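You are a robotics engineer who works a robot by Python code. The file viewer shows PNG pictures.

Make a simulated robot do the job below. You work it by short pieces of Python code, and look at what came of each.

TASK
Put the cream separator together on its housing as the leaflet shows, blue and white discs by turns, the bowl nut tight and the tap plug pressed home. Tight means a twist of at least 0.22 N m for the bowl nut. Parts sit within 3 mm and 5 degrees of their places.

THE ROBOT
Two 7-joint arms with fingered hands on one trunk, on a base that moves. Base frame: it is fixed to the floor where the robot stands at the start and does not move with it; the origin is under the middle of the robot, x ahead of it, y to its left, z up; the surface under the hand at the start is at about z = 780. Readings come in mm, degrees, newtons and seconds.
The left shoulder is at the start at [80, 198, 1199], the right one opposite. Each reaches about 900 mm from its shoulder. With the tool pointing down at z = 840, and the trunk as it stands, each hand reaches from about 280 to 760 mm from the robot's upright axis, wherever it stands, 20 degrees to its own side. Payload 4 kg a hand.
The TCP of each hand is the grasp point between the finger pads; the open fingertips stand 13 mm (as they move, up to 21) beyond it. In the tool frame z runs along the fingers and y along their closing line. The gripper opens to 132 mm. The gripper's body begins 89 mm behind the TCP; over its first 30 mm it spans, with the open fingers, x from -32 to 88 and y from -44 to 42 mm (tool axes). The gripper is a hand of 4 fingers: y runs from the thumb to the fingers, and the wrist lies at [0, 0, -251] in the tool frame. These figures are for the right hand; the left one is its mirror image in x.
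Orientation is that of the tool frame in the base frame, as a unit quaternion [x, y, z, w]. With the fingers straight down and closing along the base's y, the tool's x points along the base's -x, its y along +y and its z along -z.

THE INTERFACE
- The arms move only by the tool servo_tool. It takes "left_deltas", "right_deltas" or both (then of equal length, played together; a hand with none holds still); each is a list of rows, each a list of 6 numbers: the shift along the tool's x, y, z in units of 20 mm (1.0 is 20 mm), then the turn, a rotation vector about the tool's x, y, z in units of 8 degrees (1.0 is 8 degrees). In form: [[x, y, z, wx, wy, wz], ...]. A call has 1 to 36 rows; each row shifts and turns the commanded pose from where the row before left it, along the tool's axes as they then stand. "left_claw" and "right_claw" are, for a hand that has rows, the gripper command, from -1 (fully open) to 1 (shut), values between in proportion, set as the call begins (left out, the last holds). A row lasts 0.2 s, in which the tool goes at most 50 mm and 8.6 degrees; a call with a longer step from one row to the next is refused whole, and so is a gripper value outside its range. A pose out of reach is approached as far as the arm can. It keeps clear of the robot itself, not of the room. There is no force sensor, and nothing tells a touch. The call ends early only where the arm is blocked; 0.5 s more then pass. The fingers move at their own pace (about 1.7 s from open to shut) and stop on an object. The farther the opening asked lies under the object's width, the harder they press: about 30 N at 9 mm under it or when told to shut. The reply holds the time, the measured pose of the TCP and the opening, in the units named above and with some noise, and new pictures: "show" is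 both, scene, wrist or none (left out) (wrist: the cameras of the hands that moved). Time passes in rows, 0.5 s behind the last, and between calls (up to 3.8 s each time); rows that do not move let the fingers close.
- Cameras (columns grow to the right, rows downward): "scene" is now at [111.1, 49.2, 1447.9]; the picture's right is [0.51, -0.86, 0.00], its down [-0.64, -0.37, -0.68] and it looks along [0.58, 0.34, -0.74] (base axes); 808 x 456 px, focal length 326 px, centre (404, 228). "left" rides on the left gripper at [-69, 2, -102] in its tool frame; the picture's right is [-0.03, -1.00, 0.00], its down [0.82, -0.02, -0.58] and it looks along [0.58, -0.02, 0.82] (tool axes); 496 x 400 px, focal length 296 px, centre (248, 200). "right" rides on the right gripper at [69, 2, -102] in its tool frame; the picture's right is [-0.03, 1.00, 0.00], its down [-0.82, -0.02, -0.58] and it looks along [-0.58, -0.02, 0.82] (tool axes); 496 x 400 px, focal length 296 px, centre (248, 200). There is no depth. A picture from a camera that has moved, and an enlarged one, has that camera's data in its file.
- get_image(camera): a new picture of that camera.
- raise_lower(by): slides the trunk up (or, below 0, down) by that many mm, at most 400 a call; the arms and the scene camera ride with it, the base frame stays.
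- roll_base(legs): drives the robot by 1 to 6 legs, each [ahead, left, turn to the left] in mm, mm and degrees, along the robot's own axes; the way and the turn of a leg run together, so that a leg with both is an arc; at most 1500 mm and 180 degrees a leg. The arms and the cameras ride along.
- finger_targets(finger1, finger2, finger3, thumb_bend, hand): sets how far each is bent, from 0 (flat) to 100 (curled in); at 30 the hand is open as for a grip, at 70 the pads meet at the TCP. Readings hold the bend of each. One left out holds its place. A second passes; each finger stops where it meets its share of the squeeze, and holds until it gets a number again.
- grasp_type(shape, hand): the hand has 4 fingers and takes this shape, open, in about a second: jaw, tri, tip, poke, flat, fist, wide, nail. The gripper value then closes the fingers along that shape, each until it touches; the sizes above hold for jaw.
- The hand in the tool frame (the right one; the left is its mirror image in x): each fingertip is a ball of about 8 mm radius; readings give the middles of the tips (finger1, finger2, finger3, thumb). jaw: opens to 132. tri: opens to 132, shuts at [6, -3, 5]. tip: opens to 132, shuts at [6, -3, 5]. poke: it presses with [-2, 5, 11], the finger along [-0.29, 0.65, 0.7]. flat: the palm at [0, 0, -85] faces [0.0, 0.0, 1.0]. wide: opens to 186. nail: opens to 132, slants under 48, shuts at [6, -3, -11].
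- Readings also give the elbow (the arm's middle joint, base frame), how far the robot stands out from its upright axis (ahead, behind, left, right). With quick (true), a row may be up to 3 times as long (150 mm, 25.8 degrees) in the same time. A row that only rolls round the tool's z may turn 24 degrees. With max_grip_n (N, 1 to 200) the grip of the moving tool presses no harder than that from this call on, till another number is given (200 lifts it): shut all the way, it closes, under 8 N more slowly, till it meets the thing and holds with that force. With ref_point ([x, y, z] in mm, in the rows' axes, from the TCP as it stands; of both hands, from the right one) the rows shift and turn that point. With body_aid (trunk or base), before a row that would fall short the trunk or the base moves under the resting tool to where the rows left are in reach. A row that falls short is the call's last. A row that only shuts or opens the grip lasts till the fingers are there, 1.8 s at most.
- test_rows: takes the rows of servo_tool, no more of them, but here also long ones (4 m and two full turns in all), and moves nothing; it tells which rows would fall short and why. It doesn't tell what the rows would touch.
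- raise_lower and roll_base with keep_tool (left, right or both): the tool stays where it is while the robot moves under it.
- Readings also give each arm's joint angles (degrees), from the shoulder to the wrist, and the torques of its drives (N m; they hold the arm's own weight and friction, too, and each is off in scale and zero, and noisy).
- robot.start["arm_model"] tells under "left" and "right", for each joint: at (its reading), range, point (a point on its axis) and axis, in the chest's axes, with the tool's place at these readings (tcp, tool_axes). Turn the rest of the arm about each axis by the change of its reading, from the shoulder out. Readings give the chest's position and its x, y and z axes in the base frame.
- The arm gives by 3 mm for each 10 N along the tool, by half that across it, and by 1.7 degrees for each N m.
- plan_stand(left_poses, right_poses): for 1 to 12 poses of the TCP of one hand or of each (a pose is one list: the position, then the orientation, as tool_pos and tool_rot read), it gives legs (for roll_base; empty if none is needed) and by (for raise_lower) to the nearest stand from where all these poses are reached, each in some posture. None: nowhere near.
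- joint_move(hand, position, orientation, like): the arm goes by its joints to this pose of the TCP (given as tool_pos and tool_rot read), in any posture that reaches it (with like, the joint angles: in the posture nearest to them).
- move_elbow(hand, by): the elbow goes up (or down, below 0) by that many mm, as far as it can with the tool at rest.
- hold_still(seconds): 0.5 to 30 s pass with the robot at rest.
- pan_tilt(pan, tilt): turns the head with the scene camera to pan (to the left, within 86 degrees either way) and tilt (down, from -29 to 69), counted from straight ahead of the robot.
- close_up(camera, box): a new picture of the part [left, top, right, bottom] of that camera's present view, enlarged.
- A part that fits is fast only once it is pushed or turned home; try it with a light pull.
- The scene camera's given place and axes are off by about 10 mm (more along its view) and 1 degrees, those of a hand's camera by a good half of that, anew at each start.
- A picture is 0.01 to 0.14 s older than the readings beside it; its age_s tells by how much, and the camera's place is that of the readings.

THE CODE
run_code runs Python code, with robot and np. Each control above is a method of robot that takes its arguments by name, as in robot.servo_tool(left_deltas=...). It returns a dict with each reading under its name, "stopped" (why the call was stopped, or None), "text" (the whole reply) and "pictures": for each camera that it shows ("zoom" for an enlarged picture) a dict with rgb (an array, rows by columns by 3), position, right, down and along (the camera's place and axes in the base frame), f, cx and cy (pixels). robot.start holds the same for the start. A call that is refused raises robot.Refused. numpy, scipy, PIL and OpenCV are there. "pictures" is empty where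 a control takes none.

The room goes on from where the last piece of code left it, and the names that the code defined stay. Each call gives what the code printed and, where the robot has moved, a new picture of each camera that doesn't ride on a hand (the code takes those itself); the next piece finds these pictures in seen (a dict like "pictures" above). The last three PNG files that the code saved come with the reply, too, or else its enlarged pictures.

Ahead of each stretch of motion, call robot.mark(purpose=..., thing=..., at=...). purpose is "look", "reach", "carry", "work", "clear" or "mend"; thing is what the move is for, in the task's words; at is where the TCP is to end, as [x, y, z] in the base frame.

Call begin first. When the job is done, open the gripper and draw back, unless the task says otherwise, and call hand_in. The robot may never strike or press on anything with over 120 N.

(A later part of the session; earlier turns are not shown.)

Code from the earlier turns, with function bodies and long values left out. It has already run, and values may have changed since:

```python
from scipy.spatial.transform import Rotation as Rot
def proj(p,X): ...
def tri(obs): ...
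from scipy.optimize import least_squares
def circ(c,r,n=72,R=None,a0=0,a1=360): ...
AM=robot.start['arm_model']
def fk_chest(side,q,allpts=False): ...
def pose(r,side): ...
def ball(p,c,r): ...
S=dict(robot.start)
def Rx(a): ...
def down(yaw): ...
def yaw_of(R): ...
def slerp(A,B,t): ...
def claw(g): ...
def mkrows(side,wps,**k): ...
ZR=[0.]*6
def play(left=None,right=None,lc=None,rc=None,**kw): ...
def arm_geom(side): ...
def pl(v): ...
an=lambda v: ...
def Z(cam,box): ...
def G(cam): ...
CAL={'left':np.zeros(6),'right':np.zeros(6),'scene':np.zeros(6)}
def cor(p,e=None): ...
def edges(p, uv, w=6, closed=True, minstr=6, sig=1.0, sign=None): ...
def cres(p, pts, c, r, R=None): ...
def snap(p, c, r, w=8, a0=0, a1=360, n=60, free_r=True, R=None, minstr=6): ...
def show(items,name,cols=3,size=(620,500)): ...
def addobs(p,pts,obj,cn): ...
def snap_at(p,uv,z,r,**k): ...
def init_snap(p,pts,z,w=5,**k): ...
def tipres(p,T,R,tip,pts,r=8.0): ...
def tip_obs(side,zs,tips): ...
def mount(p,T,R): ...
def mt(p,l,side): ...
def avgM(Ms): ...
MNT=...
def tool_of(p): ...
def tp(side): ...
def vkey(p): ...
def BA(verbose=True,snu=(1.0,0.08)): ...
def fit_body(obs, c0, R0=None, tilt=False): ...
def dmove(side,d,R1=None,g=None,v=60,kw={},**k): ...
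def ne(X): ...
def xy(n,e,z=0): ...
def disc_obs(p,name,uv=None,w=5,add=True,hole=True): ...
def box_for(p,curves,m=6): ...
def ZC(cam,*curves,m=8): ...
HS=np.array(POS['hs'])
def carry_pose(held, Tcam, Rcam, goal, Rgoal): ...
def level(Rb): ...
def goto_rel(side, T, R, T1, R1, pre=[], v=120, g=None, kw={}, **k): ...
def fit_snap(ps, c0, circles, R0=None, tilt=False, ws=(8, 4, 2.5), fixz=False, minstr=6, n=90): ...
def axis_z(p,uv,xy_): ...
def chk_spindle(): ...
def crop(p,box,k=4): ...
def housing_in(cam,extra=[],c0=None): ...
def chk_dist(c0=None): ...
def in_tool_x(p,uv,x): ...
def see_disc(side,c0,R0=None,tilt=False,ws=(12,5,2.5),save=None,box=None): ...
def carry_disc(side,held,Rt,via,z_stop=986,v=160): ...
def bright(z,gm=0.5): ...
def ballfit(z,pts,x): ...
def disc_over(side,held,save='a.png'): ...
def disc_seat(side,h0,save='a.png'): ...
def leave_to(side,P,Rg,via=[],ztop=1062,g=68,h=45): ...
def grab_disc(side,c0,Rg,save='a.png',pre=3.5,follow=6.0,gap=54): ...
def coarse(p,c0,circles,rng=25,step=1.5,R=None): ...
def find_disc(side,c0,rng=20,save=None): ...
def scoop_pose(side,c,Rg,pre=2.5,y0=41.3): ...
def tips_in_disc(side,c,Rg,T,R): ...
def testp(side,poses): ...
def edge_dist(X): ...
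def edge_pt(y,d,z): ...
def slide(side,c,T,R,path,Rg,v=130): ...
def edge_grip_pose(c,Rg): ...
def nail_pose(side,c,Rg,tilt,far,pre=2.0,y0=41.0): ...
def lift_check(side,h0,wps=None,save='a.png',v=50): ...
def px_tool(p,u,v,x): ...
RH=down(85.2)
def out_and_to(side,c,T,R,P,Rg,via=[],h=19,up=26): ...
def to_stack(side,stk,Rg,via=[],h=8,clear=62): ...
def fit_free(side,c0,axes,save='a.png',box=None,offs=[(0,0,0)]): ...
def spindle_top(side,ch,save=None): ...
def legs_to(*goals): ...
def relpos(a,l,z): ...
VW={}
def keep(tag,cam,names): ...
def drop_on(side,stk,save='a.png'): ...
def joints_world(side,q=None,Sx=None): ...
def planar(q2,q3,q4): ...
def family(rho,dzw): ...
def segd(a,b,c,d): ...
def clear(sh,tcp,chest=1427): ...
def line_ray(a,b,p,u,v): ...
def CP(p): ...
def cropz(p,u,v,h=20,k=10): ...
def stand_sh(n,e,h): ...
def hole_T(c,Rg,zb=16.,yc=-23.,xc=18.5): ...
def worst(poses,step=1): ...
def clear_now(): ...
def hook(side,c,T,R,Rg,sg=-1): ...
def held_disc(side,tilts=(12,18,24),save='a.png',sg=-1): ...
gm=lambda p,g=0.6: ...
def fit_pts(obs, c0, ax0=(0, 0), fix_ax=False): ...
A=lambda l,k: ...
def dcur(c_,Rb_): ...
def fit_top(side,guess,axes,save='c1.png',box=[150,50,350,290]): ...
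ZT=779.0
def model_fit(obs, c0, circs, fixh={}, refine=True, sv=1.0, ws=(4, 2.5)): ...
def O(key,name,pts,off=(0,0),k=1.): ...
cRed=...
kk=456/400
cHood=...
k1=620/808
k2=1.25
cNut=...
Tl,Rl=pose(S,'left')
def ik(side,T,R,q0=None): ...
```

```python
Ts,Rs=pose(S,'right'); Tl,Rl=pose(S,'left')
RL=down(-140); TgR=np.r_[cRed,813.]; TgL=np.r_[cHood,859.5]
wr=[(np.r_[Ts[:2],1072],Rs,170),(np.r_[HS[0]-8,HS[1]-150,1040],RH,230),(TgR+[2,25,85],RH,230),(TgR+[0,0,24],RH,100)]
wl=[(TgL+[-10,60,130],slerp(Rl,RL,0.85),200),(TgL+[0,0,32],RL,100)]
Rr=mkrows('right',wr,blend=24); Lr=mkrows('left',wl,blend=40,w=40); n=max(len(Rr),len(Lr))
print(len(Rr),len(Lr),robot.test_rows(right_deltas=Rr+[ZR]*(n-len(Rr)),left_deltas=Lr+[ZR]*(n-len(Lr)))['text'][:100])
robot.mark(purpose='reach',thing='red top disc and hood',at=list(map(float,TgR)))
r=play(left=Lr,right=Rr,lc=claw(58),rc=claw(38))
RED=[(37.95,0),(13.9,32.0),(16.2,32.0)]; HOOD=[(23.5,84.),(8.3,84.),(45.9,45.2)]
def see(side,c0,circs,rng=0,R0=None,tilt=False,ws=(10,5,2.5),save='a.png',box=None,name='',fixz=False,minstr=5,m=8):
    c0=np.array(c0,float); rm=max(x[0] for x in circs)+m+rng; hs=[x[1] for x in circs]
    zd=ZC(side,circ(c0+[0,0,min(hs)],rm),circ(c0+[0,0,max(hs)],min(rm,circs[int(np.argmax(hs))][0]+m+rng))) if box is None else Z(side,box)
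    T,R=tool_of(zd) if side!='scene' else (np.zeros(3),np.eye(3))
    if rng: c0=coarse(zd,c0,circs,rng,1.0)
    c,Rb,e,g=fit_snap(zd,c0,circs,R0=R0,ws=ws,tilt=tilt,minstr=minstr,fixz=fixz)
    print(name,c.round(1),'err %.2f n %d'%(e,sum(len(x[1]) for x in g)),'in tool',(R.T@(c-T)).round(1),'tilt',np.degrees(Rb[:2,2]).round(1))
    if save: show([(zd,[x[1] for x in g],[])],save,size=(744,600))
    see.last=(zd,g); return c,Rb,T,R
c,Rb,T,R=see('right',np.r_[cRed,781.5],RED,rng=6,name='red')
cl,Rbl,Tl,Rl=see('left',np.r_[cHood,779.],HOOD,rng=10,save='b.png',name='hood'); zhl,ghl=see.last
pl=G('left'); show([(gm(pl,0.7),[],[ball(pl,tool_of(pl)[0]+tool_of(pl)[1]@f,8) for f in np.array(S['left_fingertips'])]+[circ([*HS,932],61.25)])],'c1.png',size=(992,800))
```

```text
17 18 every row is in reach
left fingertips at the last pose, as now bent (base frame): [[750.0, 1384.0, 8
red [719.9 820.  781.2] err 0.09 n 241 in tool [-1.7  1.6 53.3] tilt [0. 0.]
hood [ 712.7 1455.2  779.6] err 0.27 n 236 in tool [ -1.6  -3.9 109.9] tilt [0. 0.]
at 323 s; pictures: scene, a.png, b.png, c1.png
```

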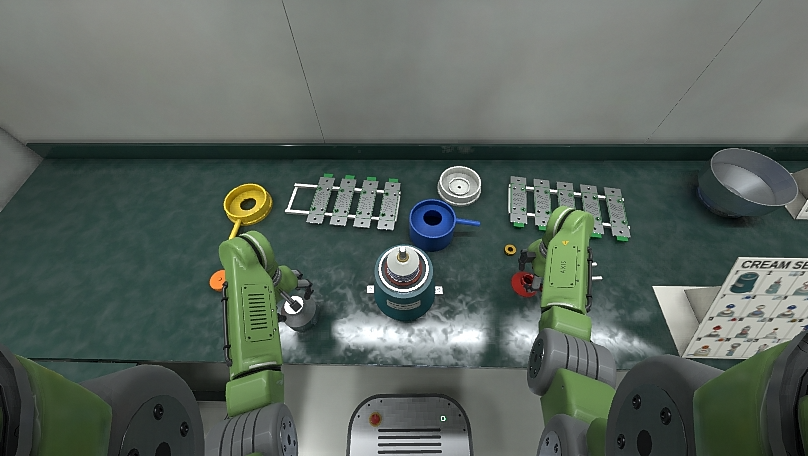

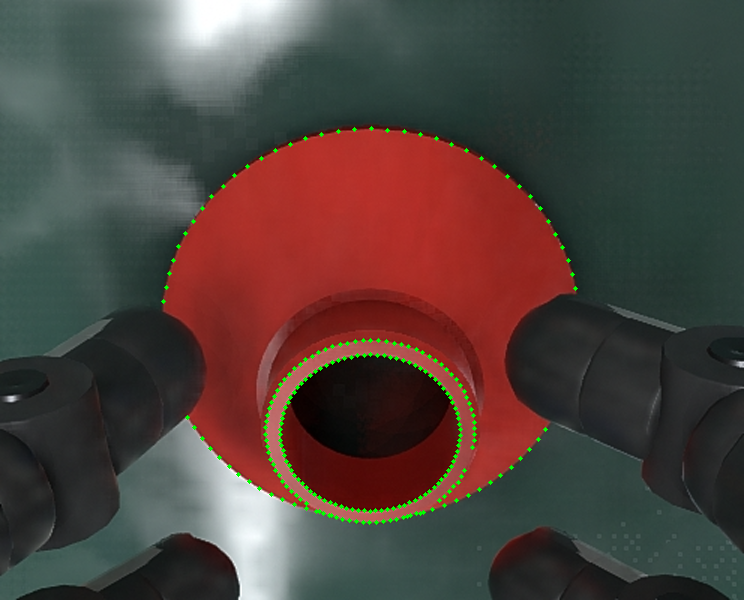

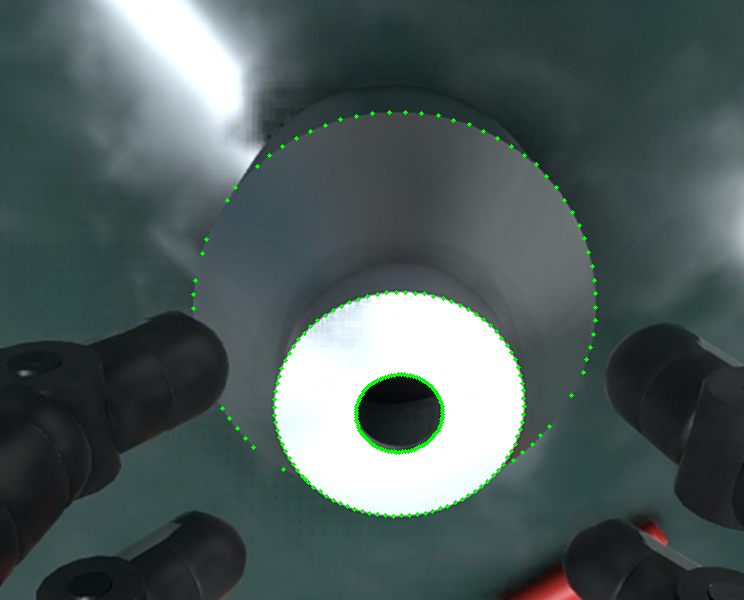

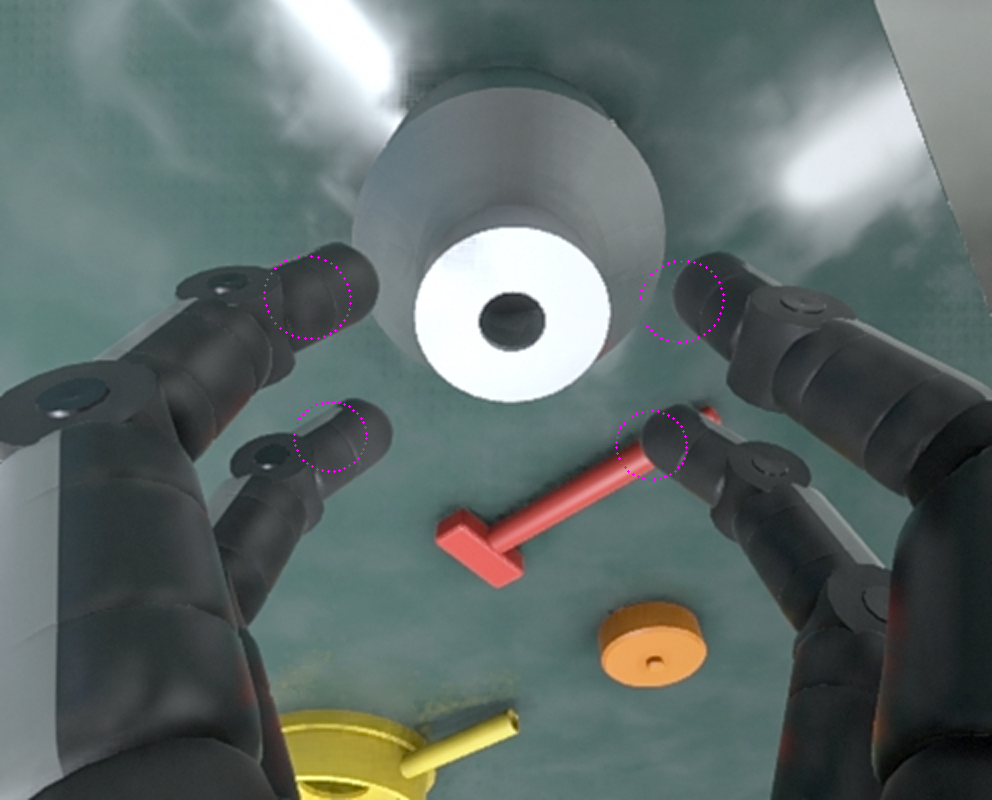

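```python
keep('l1','left',['plug','flo']); keep('s4','scene',['bsp','cham'])
show([(VW[k_],[],[]) for k_ in (('flo','s3'),('flo','r2'),('flo','l1'),('flo','s1'))],'c1.png',size=(808,456),cols=2)
show([(VW[k_],[],[]) for k_ in (('plug','s3'),('plug','s1'),('plug','l1'),('plug','r2'))],'c2.png',size=(808,456),cols=2)
show([(VW[k_],[],[]) for k_ in (('ysp','s3'),('ysp','s1'),('ysp','s2'),('ysp','r2'))],'c3.png',size=(808,456),cols=2)
```

```text
at 323 s; pictures: c1.png, c2.png, c3.png
```

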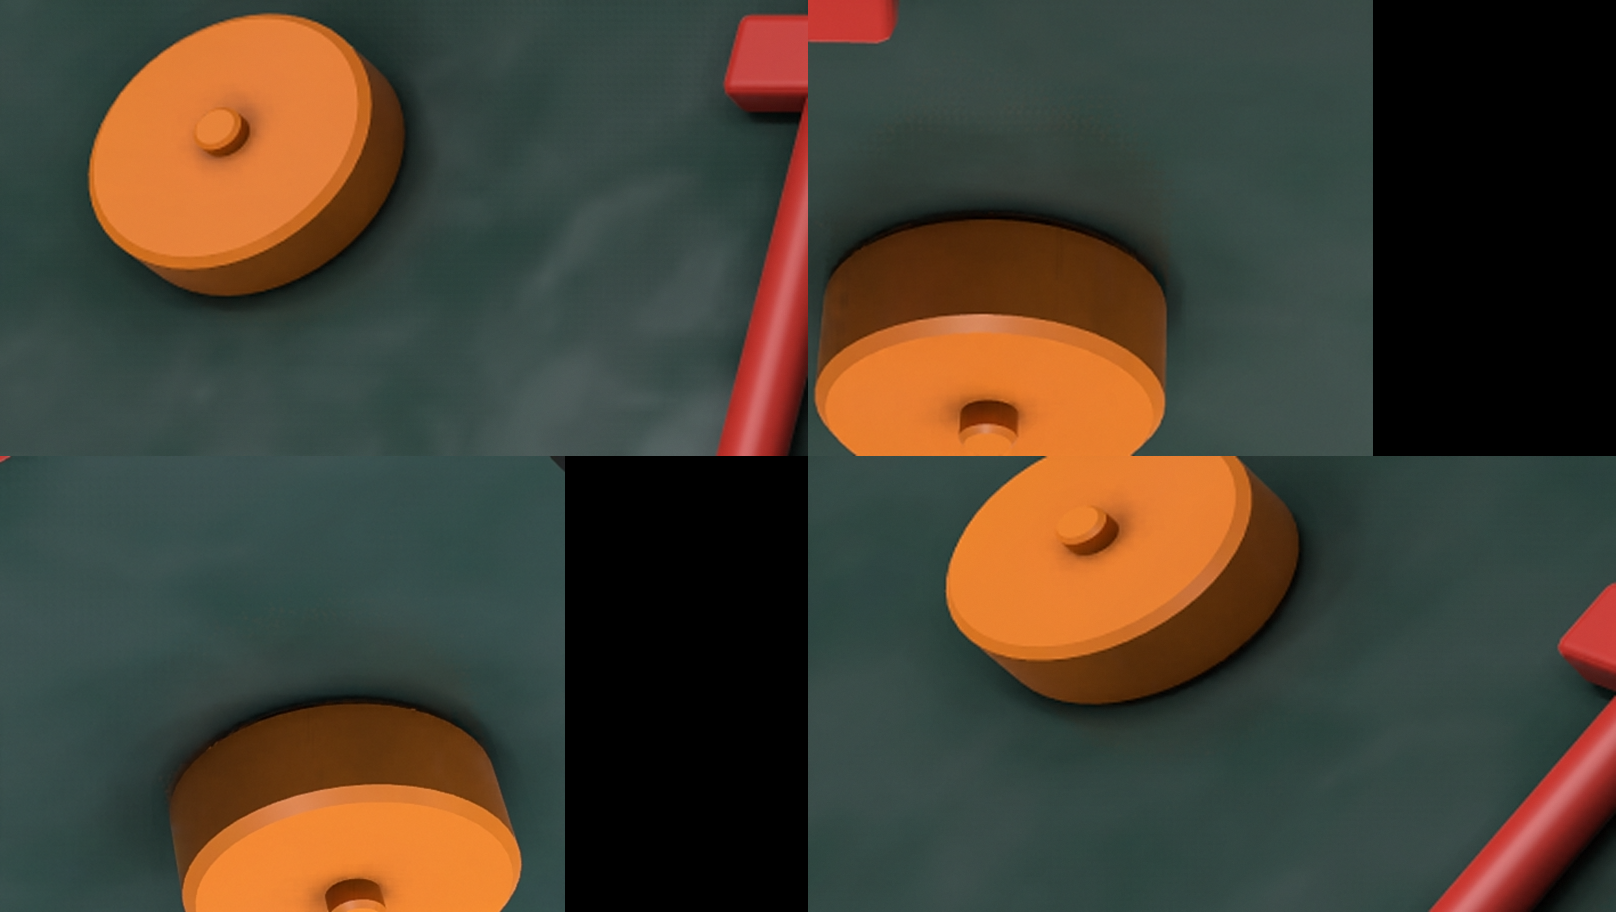

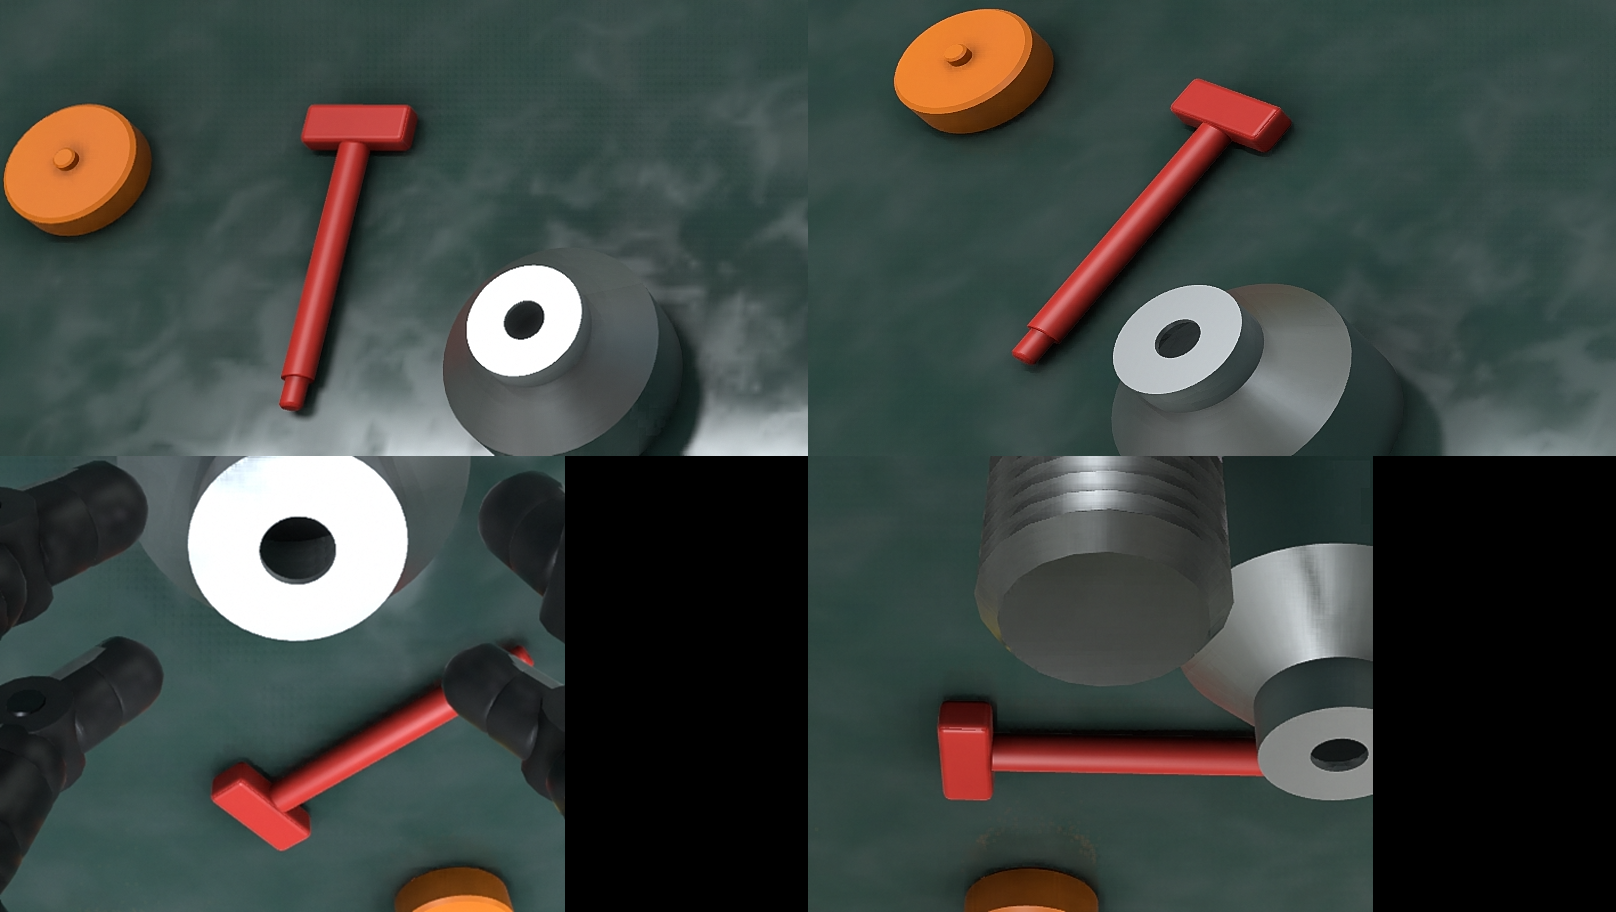

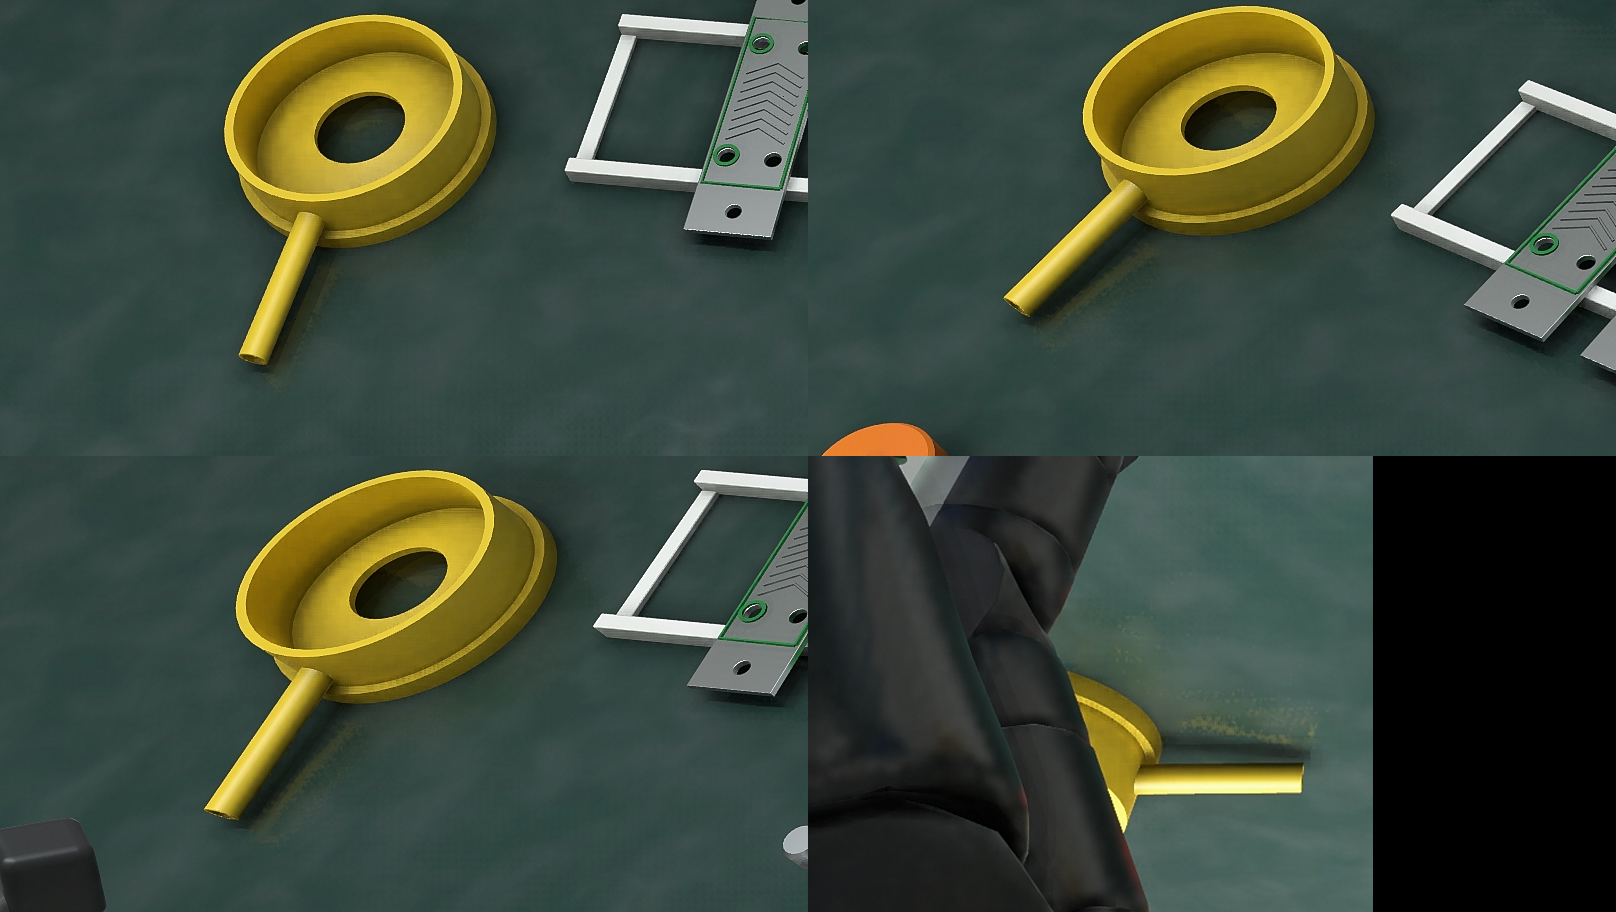

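```python
cFlo,mFlo=model_fit([O(('flo','s3'),'edge',[(371,105),(310,222),(190,268),(89,180),(275,13)]),O(('flo','s3'),'top',[(358,100),(300,212),(190,257),(96,180)]),O(('flo','s3'),'base',[(404,135),(345,250),(230,296)]),
 O(('flo','s1'),'edge',[(1251,500),(1170,615),(1040,661),(946,590)],(808,456)),O(('flo','s1'),'top',[(1237,495),(1160,602),(1040,646),(954,585)],(808,456)),O(('flo','s1'),'base',[(1299,548),(1225,660),(1095,704)],(808,456)),
 O(('flo','r2'),'edge',[(990,314),(870,335),(1110,340),(815,398),(1165,405)],(808,0),kk),O(('flo','r2'),'top',[(990,333),(880,353),(1100,357),(826,410)],(808,0),kk),O(('flo','r2'),'base',[(990,218),(870,242),(1115,246)],(808,0),kk)],
 (825,1660),dict(edge=(32,18),top=(30,20),base=(32,2)),fixh=dict(base=2))
cY,mY=model_fit([O(('ysp','s3'),'out',[(380,15),(225,132),(462,75),(305,201),(410,165)]),O(('ysp','s3'),'in',[(378,22),(234,130),(453,75),(305,194)]),O(('ysp','s3'),'hole',[(370,92),(315,135),(405,118),(350,163)]),O(('ysp','s3'),'base',[(496,125),(440,218),(350,246)]),
 O(('ysp','s1'),'out',[(1250,6),(1083,115),(1335,60),(1165,175),(1275,140)],(808,0)),O(('ysp','s1'),'in',[(1248,12),(1092,113),(1326,60),(1165,168)],(808,0)),O(('ysp','s1'),'hole',[(1243,86),(1181,128),(1277,107),(1215,151)],(808,0)),O(('ysp','s1'),'base',[(1374,118),(1310,205),(1205,235)],(808,0)),
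 O(('ysp','s2'),'out',[(430,470),(236,605),(494,520),(300,657),(420,615)],(0,456)),O(('ysp','s2'),'in',[(428,477),(246,603),(485,520),(300,649)],(0,456)),O(('ysp','s2'),'hole',[(420,548),(349,598),(448,568),(380,619)],(0,456)),O(('ysp','s2'),'base',[(557,555),(480,665),(365,702)],(0,456))],
 (1077,1602),dict(out=(60,45),**{'in':(56,45)},hole=(24,18),base=(66,0)),fixh=dict(base=0))
Py0,e=tri([(cor(VW[('ysp','s3')]),252,359),(cor(VW[('ysp','s1')]),1016-808,308),(cor(VW[('ysp','s2')]),220,814-456),(cor(VW[('ysp','r2')]),(1303-808)/kk,(779-456)/kk)]); print('pipe end',Py0,e,np.degrees(np.arctan2(*(Py0[:2]-cY)[::-1])),np.linalg.norm(Py0[:2]-cY))
# left camera calibration
Tl,Rl=tool_of(pl); CAL['left']=np.array([-5.,-1,0,0,0,0])
zf=ZC('left',circ([*cFlo,795],45)); zt=[Z('left',b) for b in ([140,105,220,170],[320,110,400,175],[145,185,215,240],[305,185,375,240])]
for it,ww in enumerate((12,6,3)):
    tobs=tip_obs('left',zt,S['left_fingertips'])
    q=cor(zf); fo=[(edges(q,proj(q,circ([*cFlo,ZT+mFlo[n_][1]],mFlo[n_][0],90)),ww*2 if it==0 else ww,closed=True,minstr=8),n_) for n_ in (['edge'] if it==0 else ['edge','top'])]
    def f(e):
        out=[tipres(cor(z,e[:6]),Tl,Rl,ff,pts)*1.0 for z,_,_,ff,pts in tobs if len(pts)]
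        out+=[cres(cor(o[0],e[:6]),o[1],np.r_[cHood,ZT+o[3]]+e[6:9],o[2])*0.4 for o in ghl]
        out+=[cres(cor(zf,e[:6]),pts,np.r_[cFlo,ZT+mFlo[n_][1]]+e[6:9],mFlo[n_][0])*0.15 for pts,n_ in fo if len(pts)]
        out+=[e[:3]/6,e[3:6]/0.6,e[6:9]/0.7]
        return np.concatenate(out)
    s=least_squares(f,np.r_[CAL['left'],0,0,0],loss='cauchy',f_scale=0.7); CAL['left']=s.x[:6]; print(s.x.round(2),np.median(np.abs(s.fun)).round(2),[len(o[4]) for o in tobs])
show([(gm(pl,0.7),[],[ball(cor(pl),Tl+Rl@f_,8) for f_ in np.array(S['left_fingertips'])]+[circ([*cFlo,ZT+mFlo['edge'][1]],mFlo['edge'][0]),circ([*cHood,ZT+84],23.5),circ([*cY,ZT],mY['base'][0]),Py0[None]])],'c1.png',size=(992,800))
cl,Rbl,Tl,Rl=see('left',np.r_[cHood,779.],HOOD,save=None,name='hood')
```

```text
centre [ 801.  1570.7] {'edge': (110.9, 17.3), 'top': (110.6, 20.2), 'base': (109.4, 2.0)} res 2.05 dv [[-40.9, 25.9, 0.0], [-0.0, 0.0, 0.0], [30.6, -0.0, -6.7]]
centre [1111.5 1640. ] {'out': (67.9, 39.9), 'in': (62.8, 39.8), 'hole': (26.3, 17.9), 'base': (73.9, -0.0)} res 0.08 dv [[0.0, 0.7, -0.1], [0.1, -0.0, -0.2], [-0.1, -1.3, 0.5]]
pipe end [ 961.5 1683.5  791.7] [array([ 0.7, -0.3]), array([-0.6, -1.5]), array([-0.6,  0.8]), array([ 0.4, -0.9])] 163.82415887686207 156.15952229725667
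[-6.9  0.6  0.9  0.1  0.2  0.1  1.5 -0.1  0.1] 0.1 [2, 2, 6, 2]
[-7.5  1.2  1.6  0.1  0.2  0.1  2.5  0.   0. ] 0.09 [2, 2, 1, 2]
[-7.8  1.6  1.8  0.1  0.1  0.2  3.2 -0.   0.1] 0.1 [1, 3, 1, 3]
hood [ 719.2 1451.3  779.1] err 0.22 n 236 in tool [  0.8   3.4 110.4] tilt [0. 0.]
at 323 s; pictures: c1.png
```

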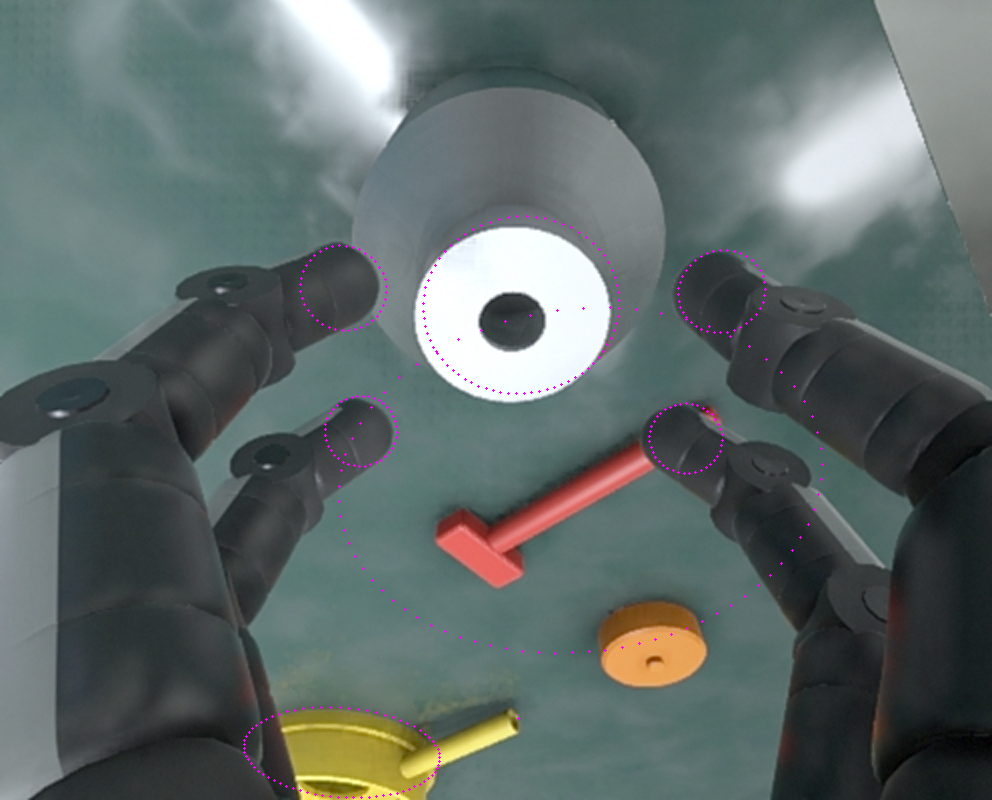

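```python
Pp,e=tri([(cor(VW[('flo','s3')]),214,126),(cor(VW[('flo','s1')]),1079-808,521-456),(cor(VW[('flo','r2')]),(988-808)/kk,446/kk)]); print(Pp,e)
cFlo,mFlo=model_fit([O(('flo','s3'),'edge',[(371,105),(310,222),(190,268),(89,180),(275,13)]),O(('flo','s3'),'top',[(358,100),(300,212),(190,257),(96,180)]),O(('flo','s3'),'base',[(404,135),(345,250),(230,296)]),
 O(('flo','s1'),'edge',[(1251,500),(1170,615),(1040,661),(946,590)],(808,456)),O(('flo','s1'),'top',[(1237,495),(1160,602),(1040,646),(954,585)],(808,456)),O(('flo','s1'),'base',[(1299,548),(1225,660),(1095,704)],(808,456)),
 O(('flo','r2'),'edge',[(990,314),(870,335),(1110,340),(815,398),(1165,405)],(808,0),kk),O(('flo','r2'),'top',[(990,333),(880,353),(1100,357),(826,410)],(808,0),kk),O(('flo','r2'),'base',[(990,218),(870,242),(1115,246)],(808,0),kk)],
 Pp[:2],dict(edge=(33,18),top=(31,20),base=(33,2)),fixh=dict(base=2))
zf=ZC('left',circ([*cFlo,795],48))
show([(gm(z,0.55),[],[]) for z in zt],'c1.png',size=(496,400),cols=4); show([(zf,[],[])],'c2.png',size=(496,400))
```

```text
[ 847.3 1688.3  802.6] [array([ 0.9, -1.1]), array([-2.2, -0.9]), array([ 1., -2.])]
centre [ 846.2 1687.4] {'edge': (29.9, 18.0), 'top': (27.9, 20.0), 'base': (29.9, 2.0)} res 0.15 dv [[-0.0, 0.1, -0.1], [-0.0, -1.1, 0.1], [1.2, -0.0, -0.7]]
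at 323 s; pictures: c1.png, c2.png
```

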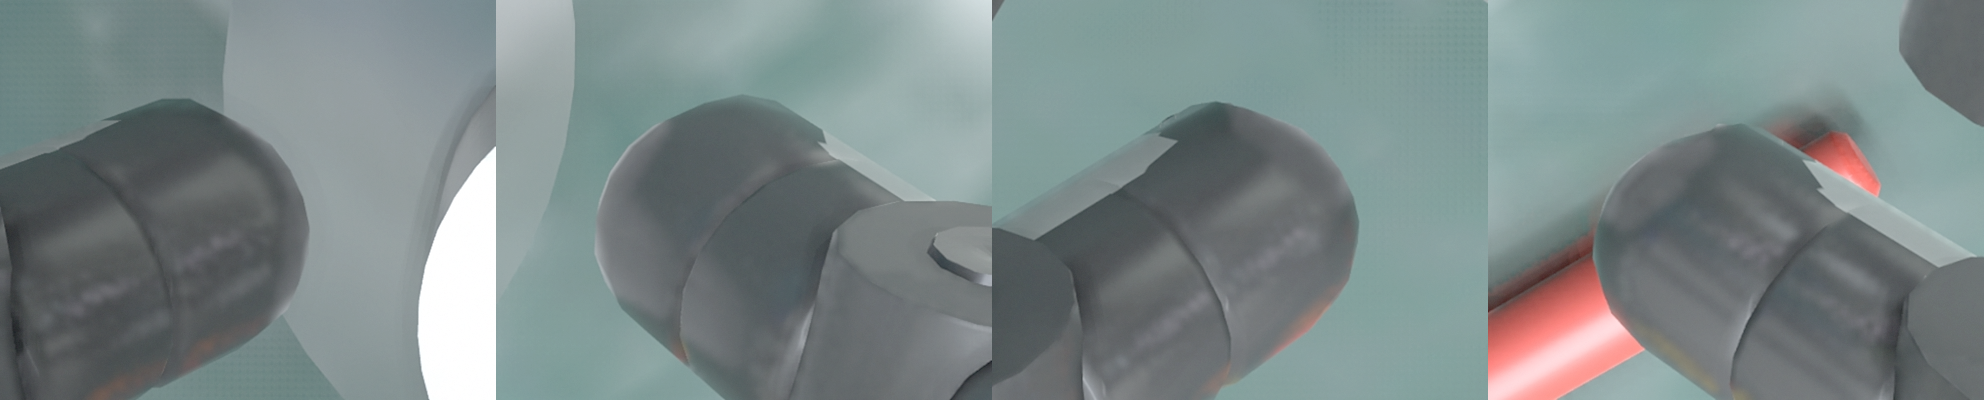

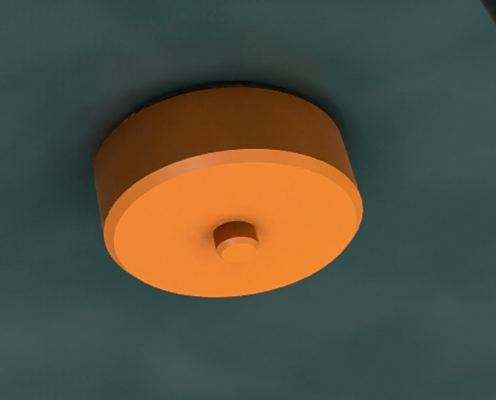

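```python
tp_=[A([(190,99),(235,121),(275,155),(300,195),(309,232),(303,272),(283,312),(240,342)],1),A([(740,95),(700,103),(660,122),(620,162),(597,215),(597,255),(617,300),(650,332)],1)-[496,0],A([(1215,102),(1260,112),(1310,143),(1345,182),(1358,225),(1350,275),(1325,318)],1)-[992,0],A([(1735,124),(1690,132),(1645,152),(1610,190),(1594,235),(1598,275),(1615,315)],1)-[1488,0])]
tips=np.array(S['left_fingertips']); print(tips)
def which(z,pts):
    q=cor(z); return int(np.argmin([np.linalg.norm(proj(q,Tl+Rl@f_)-pts.mean(0)) for f_ in tips]))
ids=[which(z,p_) for z,p_ in zip(zt,tp_)]; print(ids)
fo=[(A([(240,149),(160,167),(105,220),(320,163),(362,205),(215,297),(330,262)],1),'edge'),(A([(240,162),(160,182),(113,240),(320,176)],1),'top')]
def f(e):
    out=[tipres(cor(z,e[:6]),Tl,Rl,tips[i],pts)*1.2 for z,i,pts in zip(zt,ids,tp_)]
    out+=[cres(cor(o[0],e[:6]),o[1],np.r_[cHood,ZT+o[3]]+e[6:9],o[2])*0.4 for o in ghl]
    out+=[cres(cor(zf,e[:6]),pts,np.r_[cFlo,ZT+mFlo[n_][1]]+e[6:9]+e[9:12],mFlo[n_][0])*0.5 for pts,n_ in fo]
    out+=[e[:3]/6,e[3:6]/0.6,e[6:9]/1.0,e[9:12]/0.6]
    return np.concatenate(out)
s=least_squares(f,np.r_[-6,0,0,0,0,0,np.zeros(6)],loss='soft_l1',f_scale=0.7); CAL['left']=s.x[:6]; print(np.round(s.x*100),np.median(np.abs(s.fun)).round(2))
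cl,Rbl,Tl,Rl=see('left',np.r_[cHood,779.],HOOD,save=None,name='hood')
show([(gm(pl,0.7),[],[ball(cor(pl),Tl+Rl@f_,8) for f_ in tips]+[circ([*cFlo,ZT+mFlo['edge'][1]],mFlo['edge'][0]),circ([*cHood,ZT+84],23.5),circ([*cY,ZT],mY['base'][0]),Py0[None]])],'c1.png',size=(992,800))
```

```text
Traceback (most recent call last):
  File "code172", line 1
    tp_=[A([(190,99),(235,121),(275,155),(300,195),(309,232),(303,272),(283,312),(240,342)],1),A([(740,95),(700,103),(660,122),(620,162),(597,215),(597,255),(617,300),(650,332)],1)-[496,0],A([(1215,102),(1260,112),(1310,143),(1345,182),(1358,225),(1350,275),(1325,318)],1)-[992,0],A([(1735,124),(1690,132),(1645,152),(1610,190),(1594,235),(1598,275),(1615,315)],1)-[1488,0])]
                                                                                                                                                                                                                                                                                                                                                                                     ^
SyntaxError: closing parenthesis ')' does not match opening parenthesis '['
at 323 s; pictures: none, as the robot has not moved
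```

```python
tp_=[A([(190,99),(235,121),(275,155),(300,195),(309,232),(303,272),(283,312),(240,342)],1),
 A([(740,95),(700,103),(660,122),(620,162),(597,215),(597,255),(617,300),(650,332)],1)-[496,0],
 A([(1215,102),(1260,112),(1310,143),(1345,182),(1358,225),(1350,275),(1325,318)],1)-[992,0],
 A([(1735,124),(1690,132),(1645,152),(1610,190),(1594,235),(1598,275),(1615,315)],1)-[1488,0]]
tips=np.array(S['left_fingertips']); print(tips)
def which(z,pts):
    q=cor(z); return int(np.argmin([np.linalg.norm(proj(q,Tl+Rl@f_)-pts.mean(0)) for f_ in tips]))
ids=[which(z,p_) for z,p_ in zip(zt,tp_)]; print(ids)
fo=[(A([(240,149),(160,167),(105,220),(320,163),(362,205),(215,297),(330,262)],1),'edge'),(A([(240,162),(160,182),(113,240),(320,176)],1),'top')]
def f(e):
    out=[tipres(cor(z,e[:6]),Tl,Rl,tips[i],pts)*1.2 for z,i,pts in zip(zt,ids,tp_)]
    out+=[cres(cor(o[0],e[:6]),o[1],np.r_[cHood,ZT+o[3]]+e[6:9],o[2])*0.4 for o in ghl]
    out+=[cres(cor(zf,e[:6]),pts,np.r_[cFlo,ZT+mFlo[n_][1]]+e[6:9]+e[9:12],mFlo[n_][0])*0.5 for pts,n_ in fo]
    out+=[e[:3]/6,e[3:6]/0.6,e[6:9]/1.0,e[9:12]/0.6]
    return np.concatenate(out)
s=least_squares(f,np.r_[-6,0,0,0,0,0,np.zeros(6)],loss='soft_l1',f_scale=0.7); CAL['left']=s.x[:6]; print(np.round(s.x*100),np.median(np.abs(s.fun)).round(2))
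cl,Rbl,Tl,Rl=see('left',np.r_[cHood,779.],HOOD,save=None,name='hood')
show([(gm(pl,0.7),[],[ball(cor(pl),Tl+Rl@f_,8) for f_ in tips]+[circ([*cFlo,ZT+mFlo['edge'][1]],mFlo['edge'][0]),circ([*cHood,ZT+84],23.5),circ([*cY,ZT],mY['base'][0]),Py0[None]])],'c1.png',size=(992,800))
```

```text
[[-17.6  37.    3.7]
 [ 17.9  37.6   4.5]
 [ 18.7 -37.    4.7]
 [-17.6 -36.7   5.7]]
[0, 3, 1, 2]
[-656.  176.  130.   13.   26.   -1.  195.   84.   47.   -5.  -15.   -9.] 0.1
hood [ 717.9 1452.1  779.5] err 0.20 n 236 in tool [  0.3   1.9 110. ] tilt [0. 0.]
at 323 s; pictures: c1.png
```

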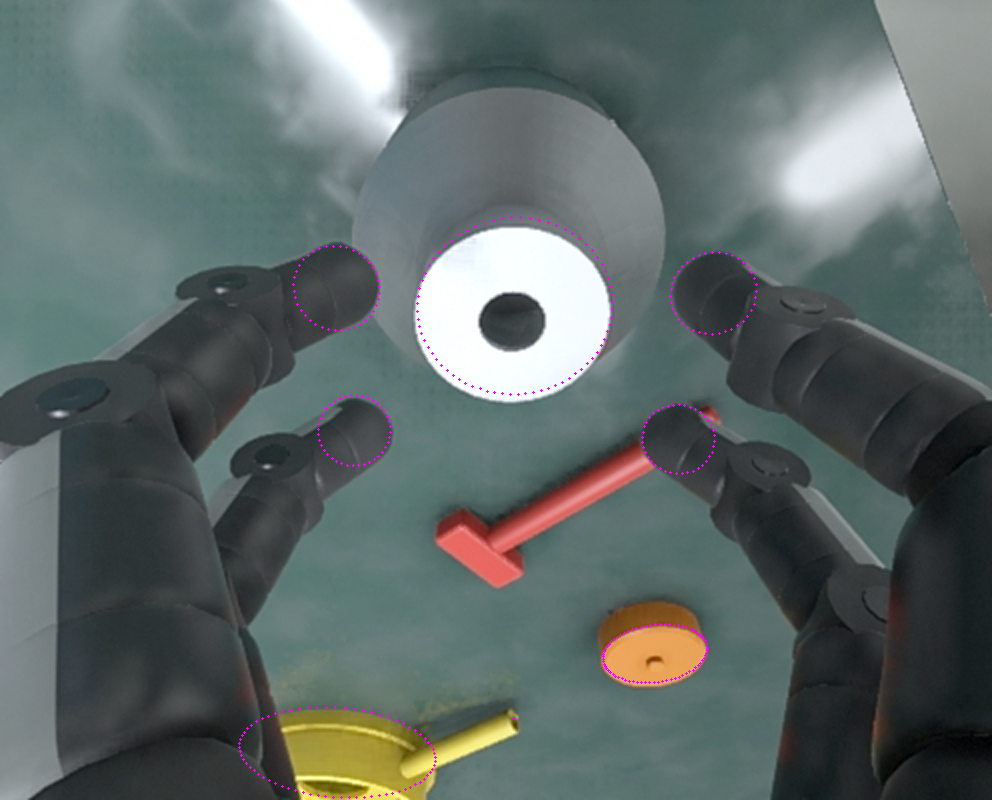

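```python
def rows_rel(side,T,R,wps,**k):
    Ts,Rs=pose(S,side)
    return mkrows(side,[(Ts+np.array(w[0])-T,None if w[1] is None else w[1]@R.T@Rs,*w[2:]) for w in wps],**k)
Rr=rows_rel('right',T,R,[(c+[0,0,31.6],RH,45)]); Lr=rows_rel('left',Tl,Rl,[(cl+[0,0,80.5],RL,50)])
r=play(left=Lr,right=Rr)
r=play(left=[ZR],right=[ZR],lc=1,rc=1,max_grip_n=14); print(S['right_fingertips'],S['left_fingertips'])
c,Rb,T,R=see('right',c,RED,tilt=True,name='red',ws=(8,4,2.5)); hR=(R.T@(c-T),R.T@Rb)
cl,Rbl,Tl,Rl=see('left',cl,HOOD,tilt=True,save='b.png',name='hood',ws=(8,4,2.5)); hL=(Rl.T@(cl-Tl),Rl.T@Rbl)
```

```text
[[17.8, 15.7, 6.0], [-17.4, 13.9, 4.1], [-18.0, -13.3, 6.1], [18.9, -12.4, 4.8]] [[-17.9, 22.5, 4.8], [18.6, 22.0, 6.0], [17.7, -21.4, 4.9], [-18.7, -21.6, 4.2]]
red [719.9 818.9 781.7] err 0.09 n 231 in tool [-0.2  0.6 33.6] tilt [0.  0.1]
hood [ 719.  1450.5  780.3] err 0.09 n 226 in tool [ 0.3  0.8 79.7] tilt [-0.   0.1]
at 326 s; pictures: scene, a.png, b.png
```

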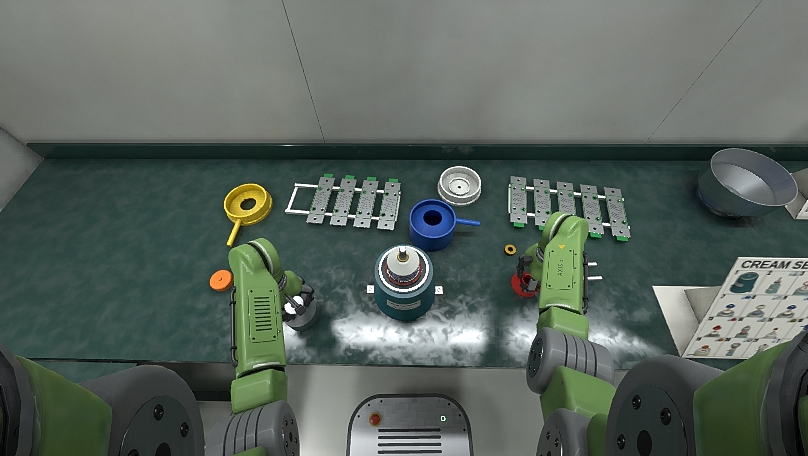

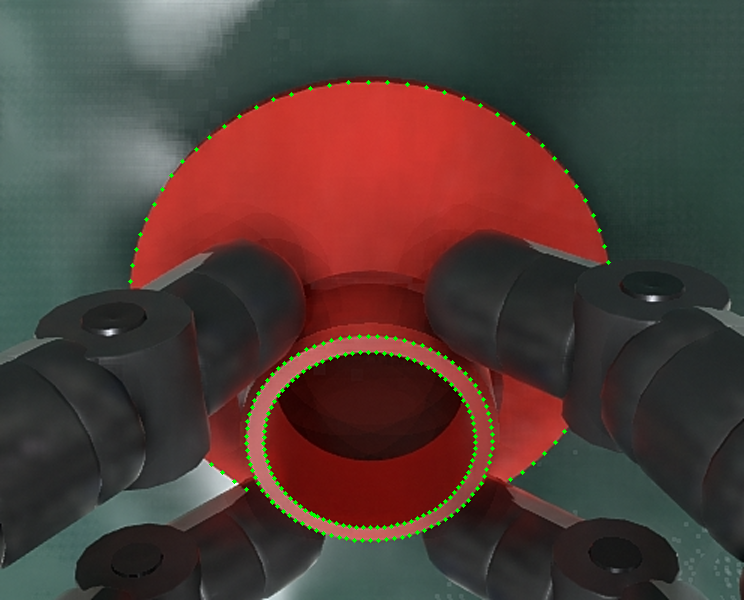

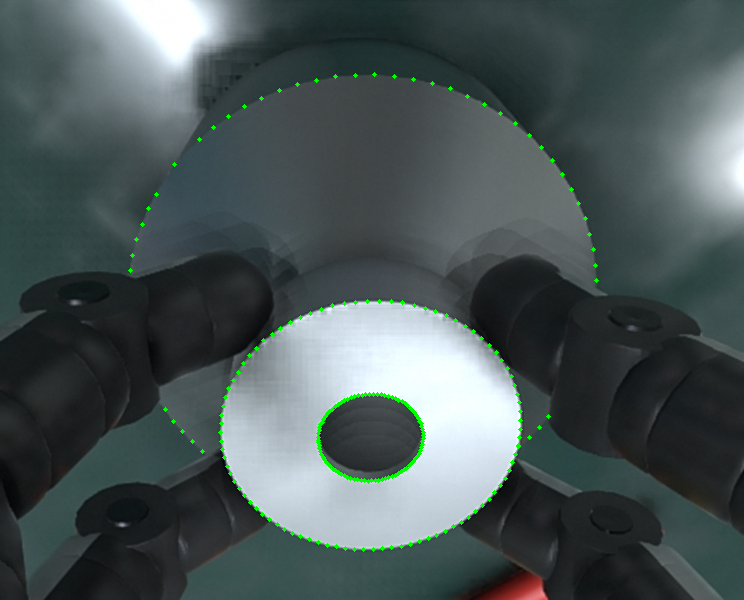

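```python
def chk(side,h,circs,name='',save='a.png',ws=(8,4,2.5),box=None):
    T,R=tp(side); c,Rb,T,R=see(side,T+R@h[0],circs,R0=R@h[1],tilt=True,name=name,save=save,ws=ws,box=box)
    n=sum(len(x[1]) for x in see.last[1]); d=R.T@(c-T)-h[0]; print('   moved in hand',d.round(1)); return (R.T@(c-T),R.T@Rb),c,Rb,T,R,(n>80 and np.linalg.norm(d)<1.5)
HS2=np.array([748.8,1163.5])
robot.mark(purpose='carry',thing='red top disc',at=[748.8,1163.5,1012])
r=dmove('right',[1,4,35],v=70)
hR,c,Rb,T,R,ok=chk('right',hR,RED,'red')
if ok:
    Tg=np.r_[HS2,1000]-RH@hR[0]
    wps=[(np.array([724,860,940.]),RH,200),(np.array([744,1060,1092.]),RH,230),(np.r_[Tg[:2],1092],RH,160),(Tg,RH,90)]
    rows=mkrows('right',wps,blend=22,ramp=0.5); tx=robot.test_rows(right_deltas=rows)['text']; print(len(rows),tx[:60])
    if tx.startswith('every'):
        r=play(right=rows); hR,c,Rb,T,R,ok=chk('right',hR,RED,'red')
        ch,e1,zh,g1=housing_in('right'); print('housing',ch,round(e1,2),'need',ch-c)
```

```text
red [720.9 824.5 814.7] err 0.12 n 190 in tool [ 0.2  0.  32.5] tilt [0.3 0.4]
   moved in hand [ 0.4 -0.5 -1.1]
17 every row is in reach
right fingertips at the last pose, as 
red [ 749.9 1162.7  997.7] err 0.16 n 178 in tool [ 0.2 -0.2 32.6] tilt [0.5 0.7]
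   moved in hand [ 0.  -0.2  0. ]
housing [ 748.8 1162.8  932.7] 0.15 need [ -1.1   0.1 -65. ]
at 332 s; pictures: scene, a.png
```

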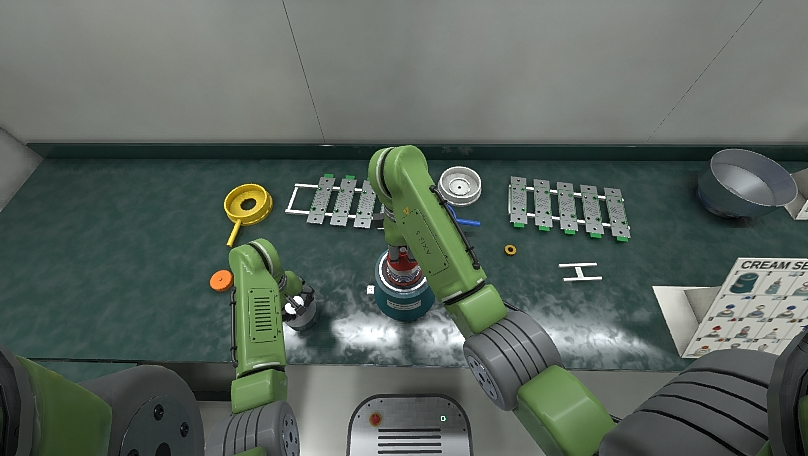

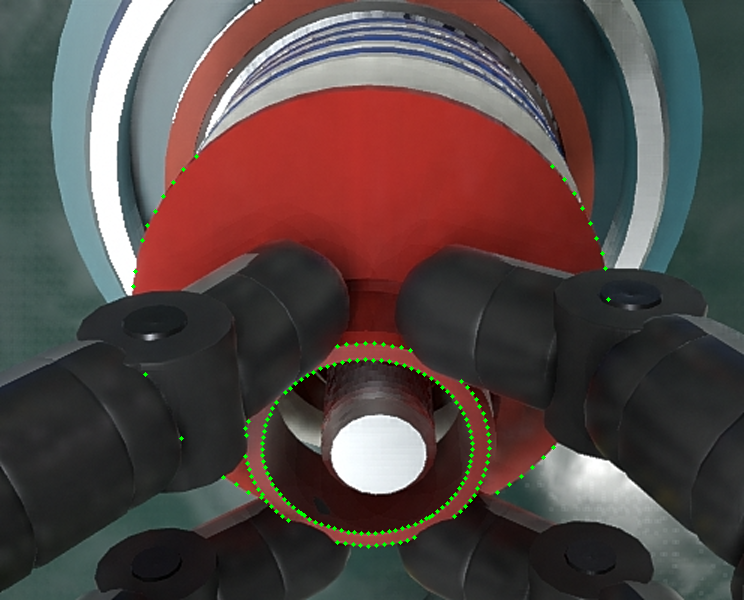

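```python
print(S['right_fingertips'])
need=(ch-c); r=goto_rel('right',T,R,T+need+[0,0,46.0],R,pre=[(T+[need[0],need[1],-4],R,25)],v=30,blend=2)
r=play(right=[ZR,ZR],rc=claw(44))
ch,e1,zh,g1=housing_in('right'); c,Rb,T,R=see('right',ch+[0,0,45.3],RED,tilt=True,name='red',ws=(8,4,2.5)); print('seat',c-ch)
```

```text
[[18.0, 11.5, 4.2], [-17.4, 11.2, 4.4], [-17.0, -10.8, 3.9], [20.8, -11.1, 4.0]]
red [ 750.  1163.9  977.2] err 0.16 n 175 in tool [ 0.1 -0.3 33.5] tilt [-0.1  0.1]
seat [ 0.5 -0.  45.4]
at 335 s; pictures: scene, a.png
```

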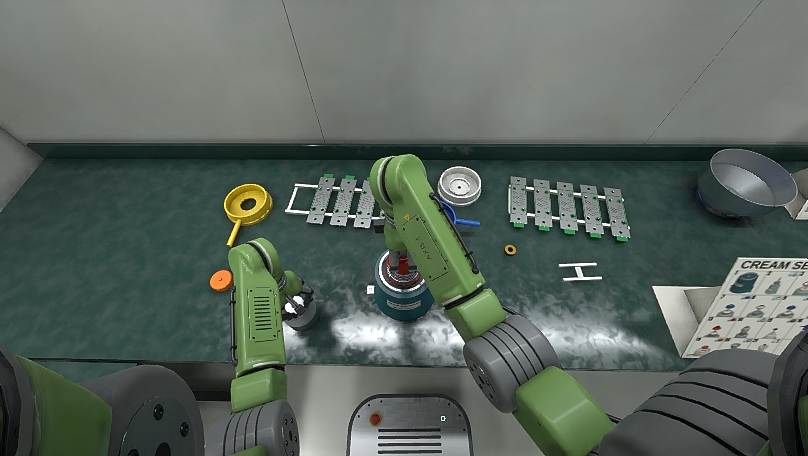

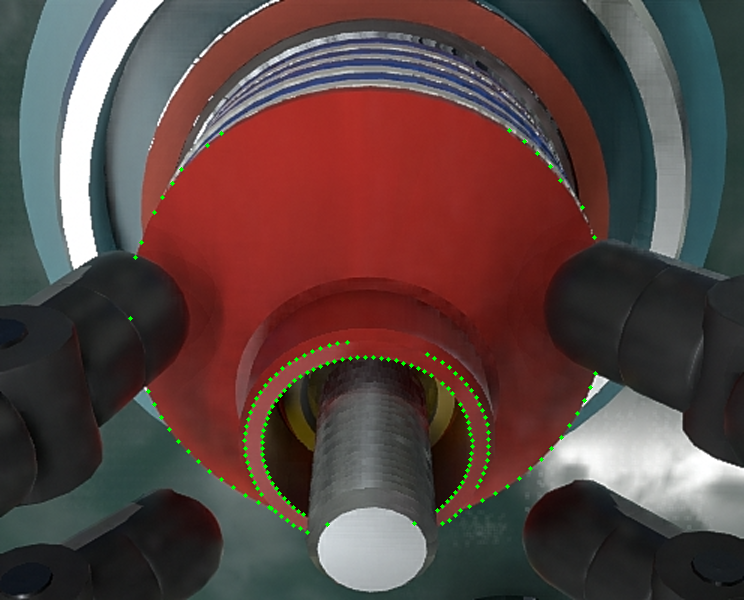

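```python
print(S['right_joint angles'],S["right joints allow a turn about the tool's z of"])
for yw in (85,170,215): print(yw,ik('right',[*cNut,795],down(yw),[0,20,20,40,150,100,85-yw-40]),ik('right',[*HS2,1030],down(yw),[-30,10,40,60,140,120,85-yw]))
```

```text
[-29.0, -12.8, 67.0, 54.3, 126.0, 139.7, -26.7] [220.0, -160.0]
85 (array([ 13.,  35.,   5.,  29., 157.,  81., -38.]), 0.0) (array([-29., -13.,  70.,  53., 124., 143., -29.]), 0.0)
170 (array([  13.,   35.,    5.,   29.,  157.,   81., -123.]), 0.0) (array([ -29.,  -13.,   70.,   53.,  124.,  143., -114.]), 0.0)
215 (array([  13.,   35.,    5.,   29.,  157.,   81., -168.]), 0.0) (array([ -29.,  -12.,   70.,   53.,  124.,  143., -159.]), 0.0)
at 335 s; pictures: none, as the robot has not moved
```

```python
show([(gm(VW[k_],0.8),[],[]) for k_ in (('bsp','s4'),('bsp','s1'),('bsp','s2'),('cham','s4'),('cham','s2'),('cham','s1'))],'c1.png',size=(808,456),cols=2)
```

```text
at 335 s; pictures: c1.png
```

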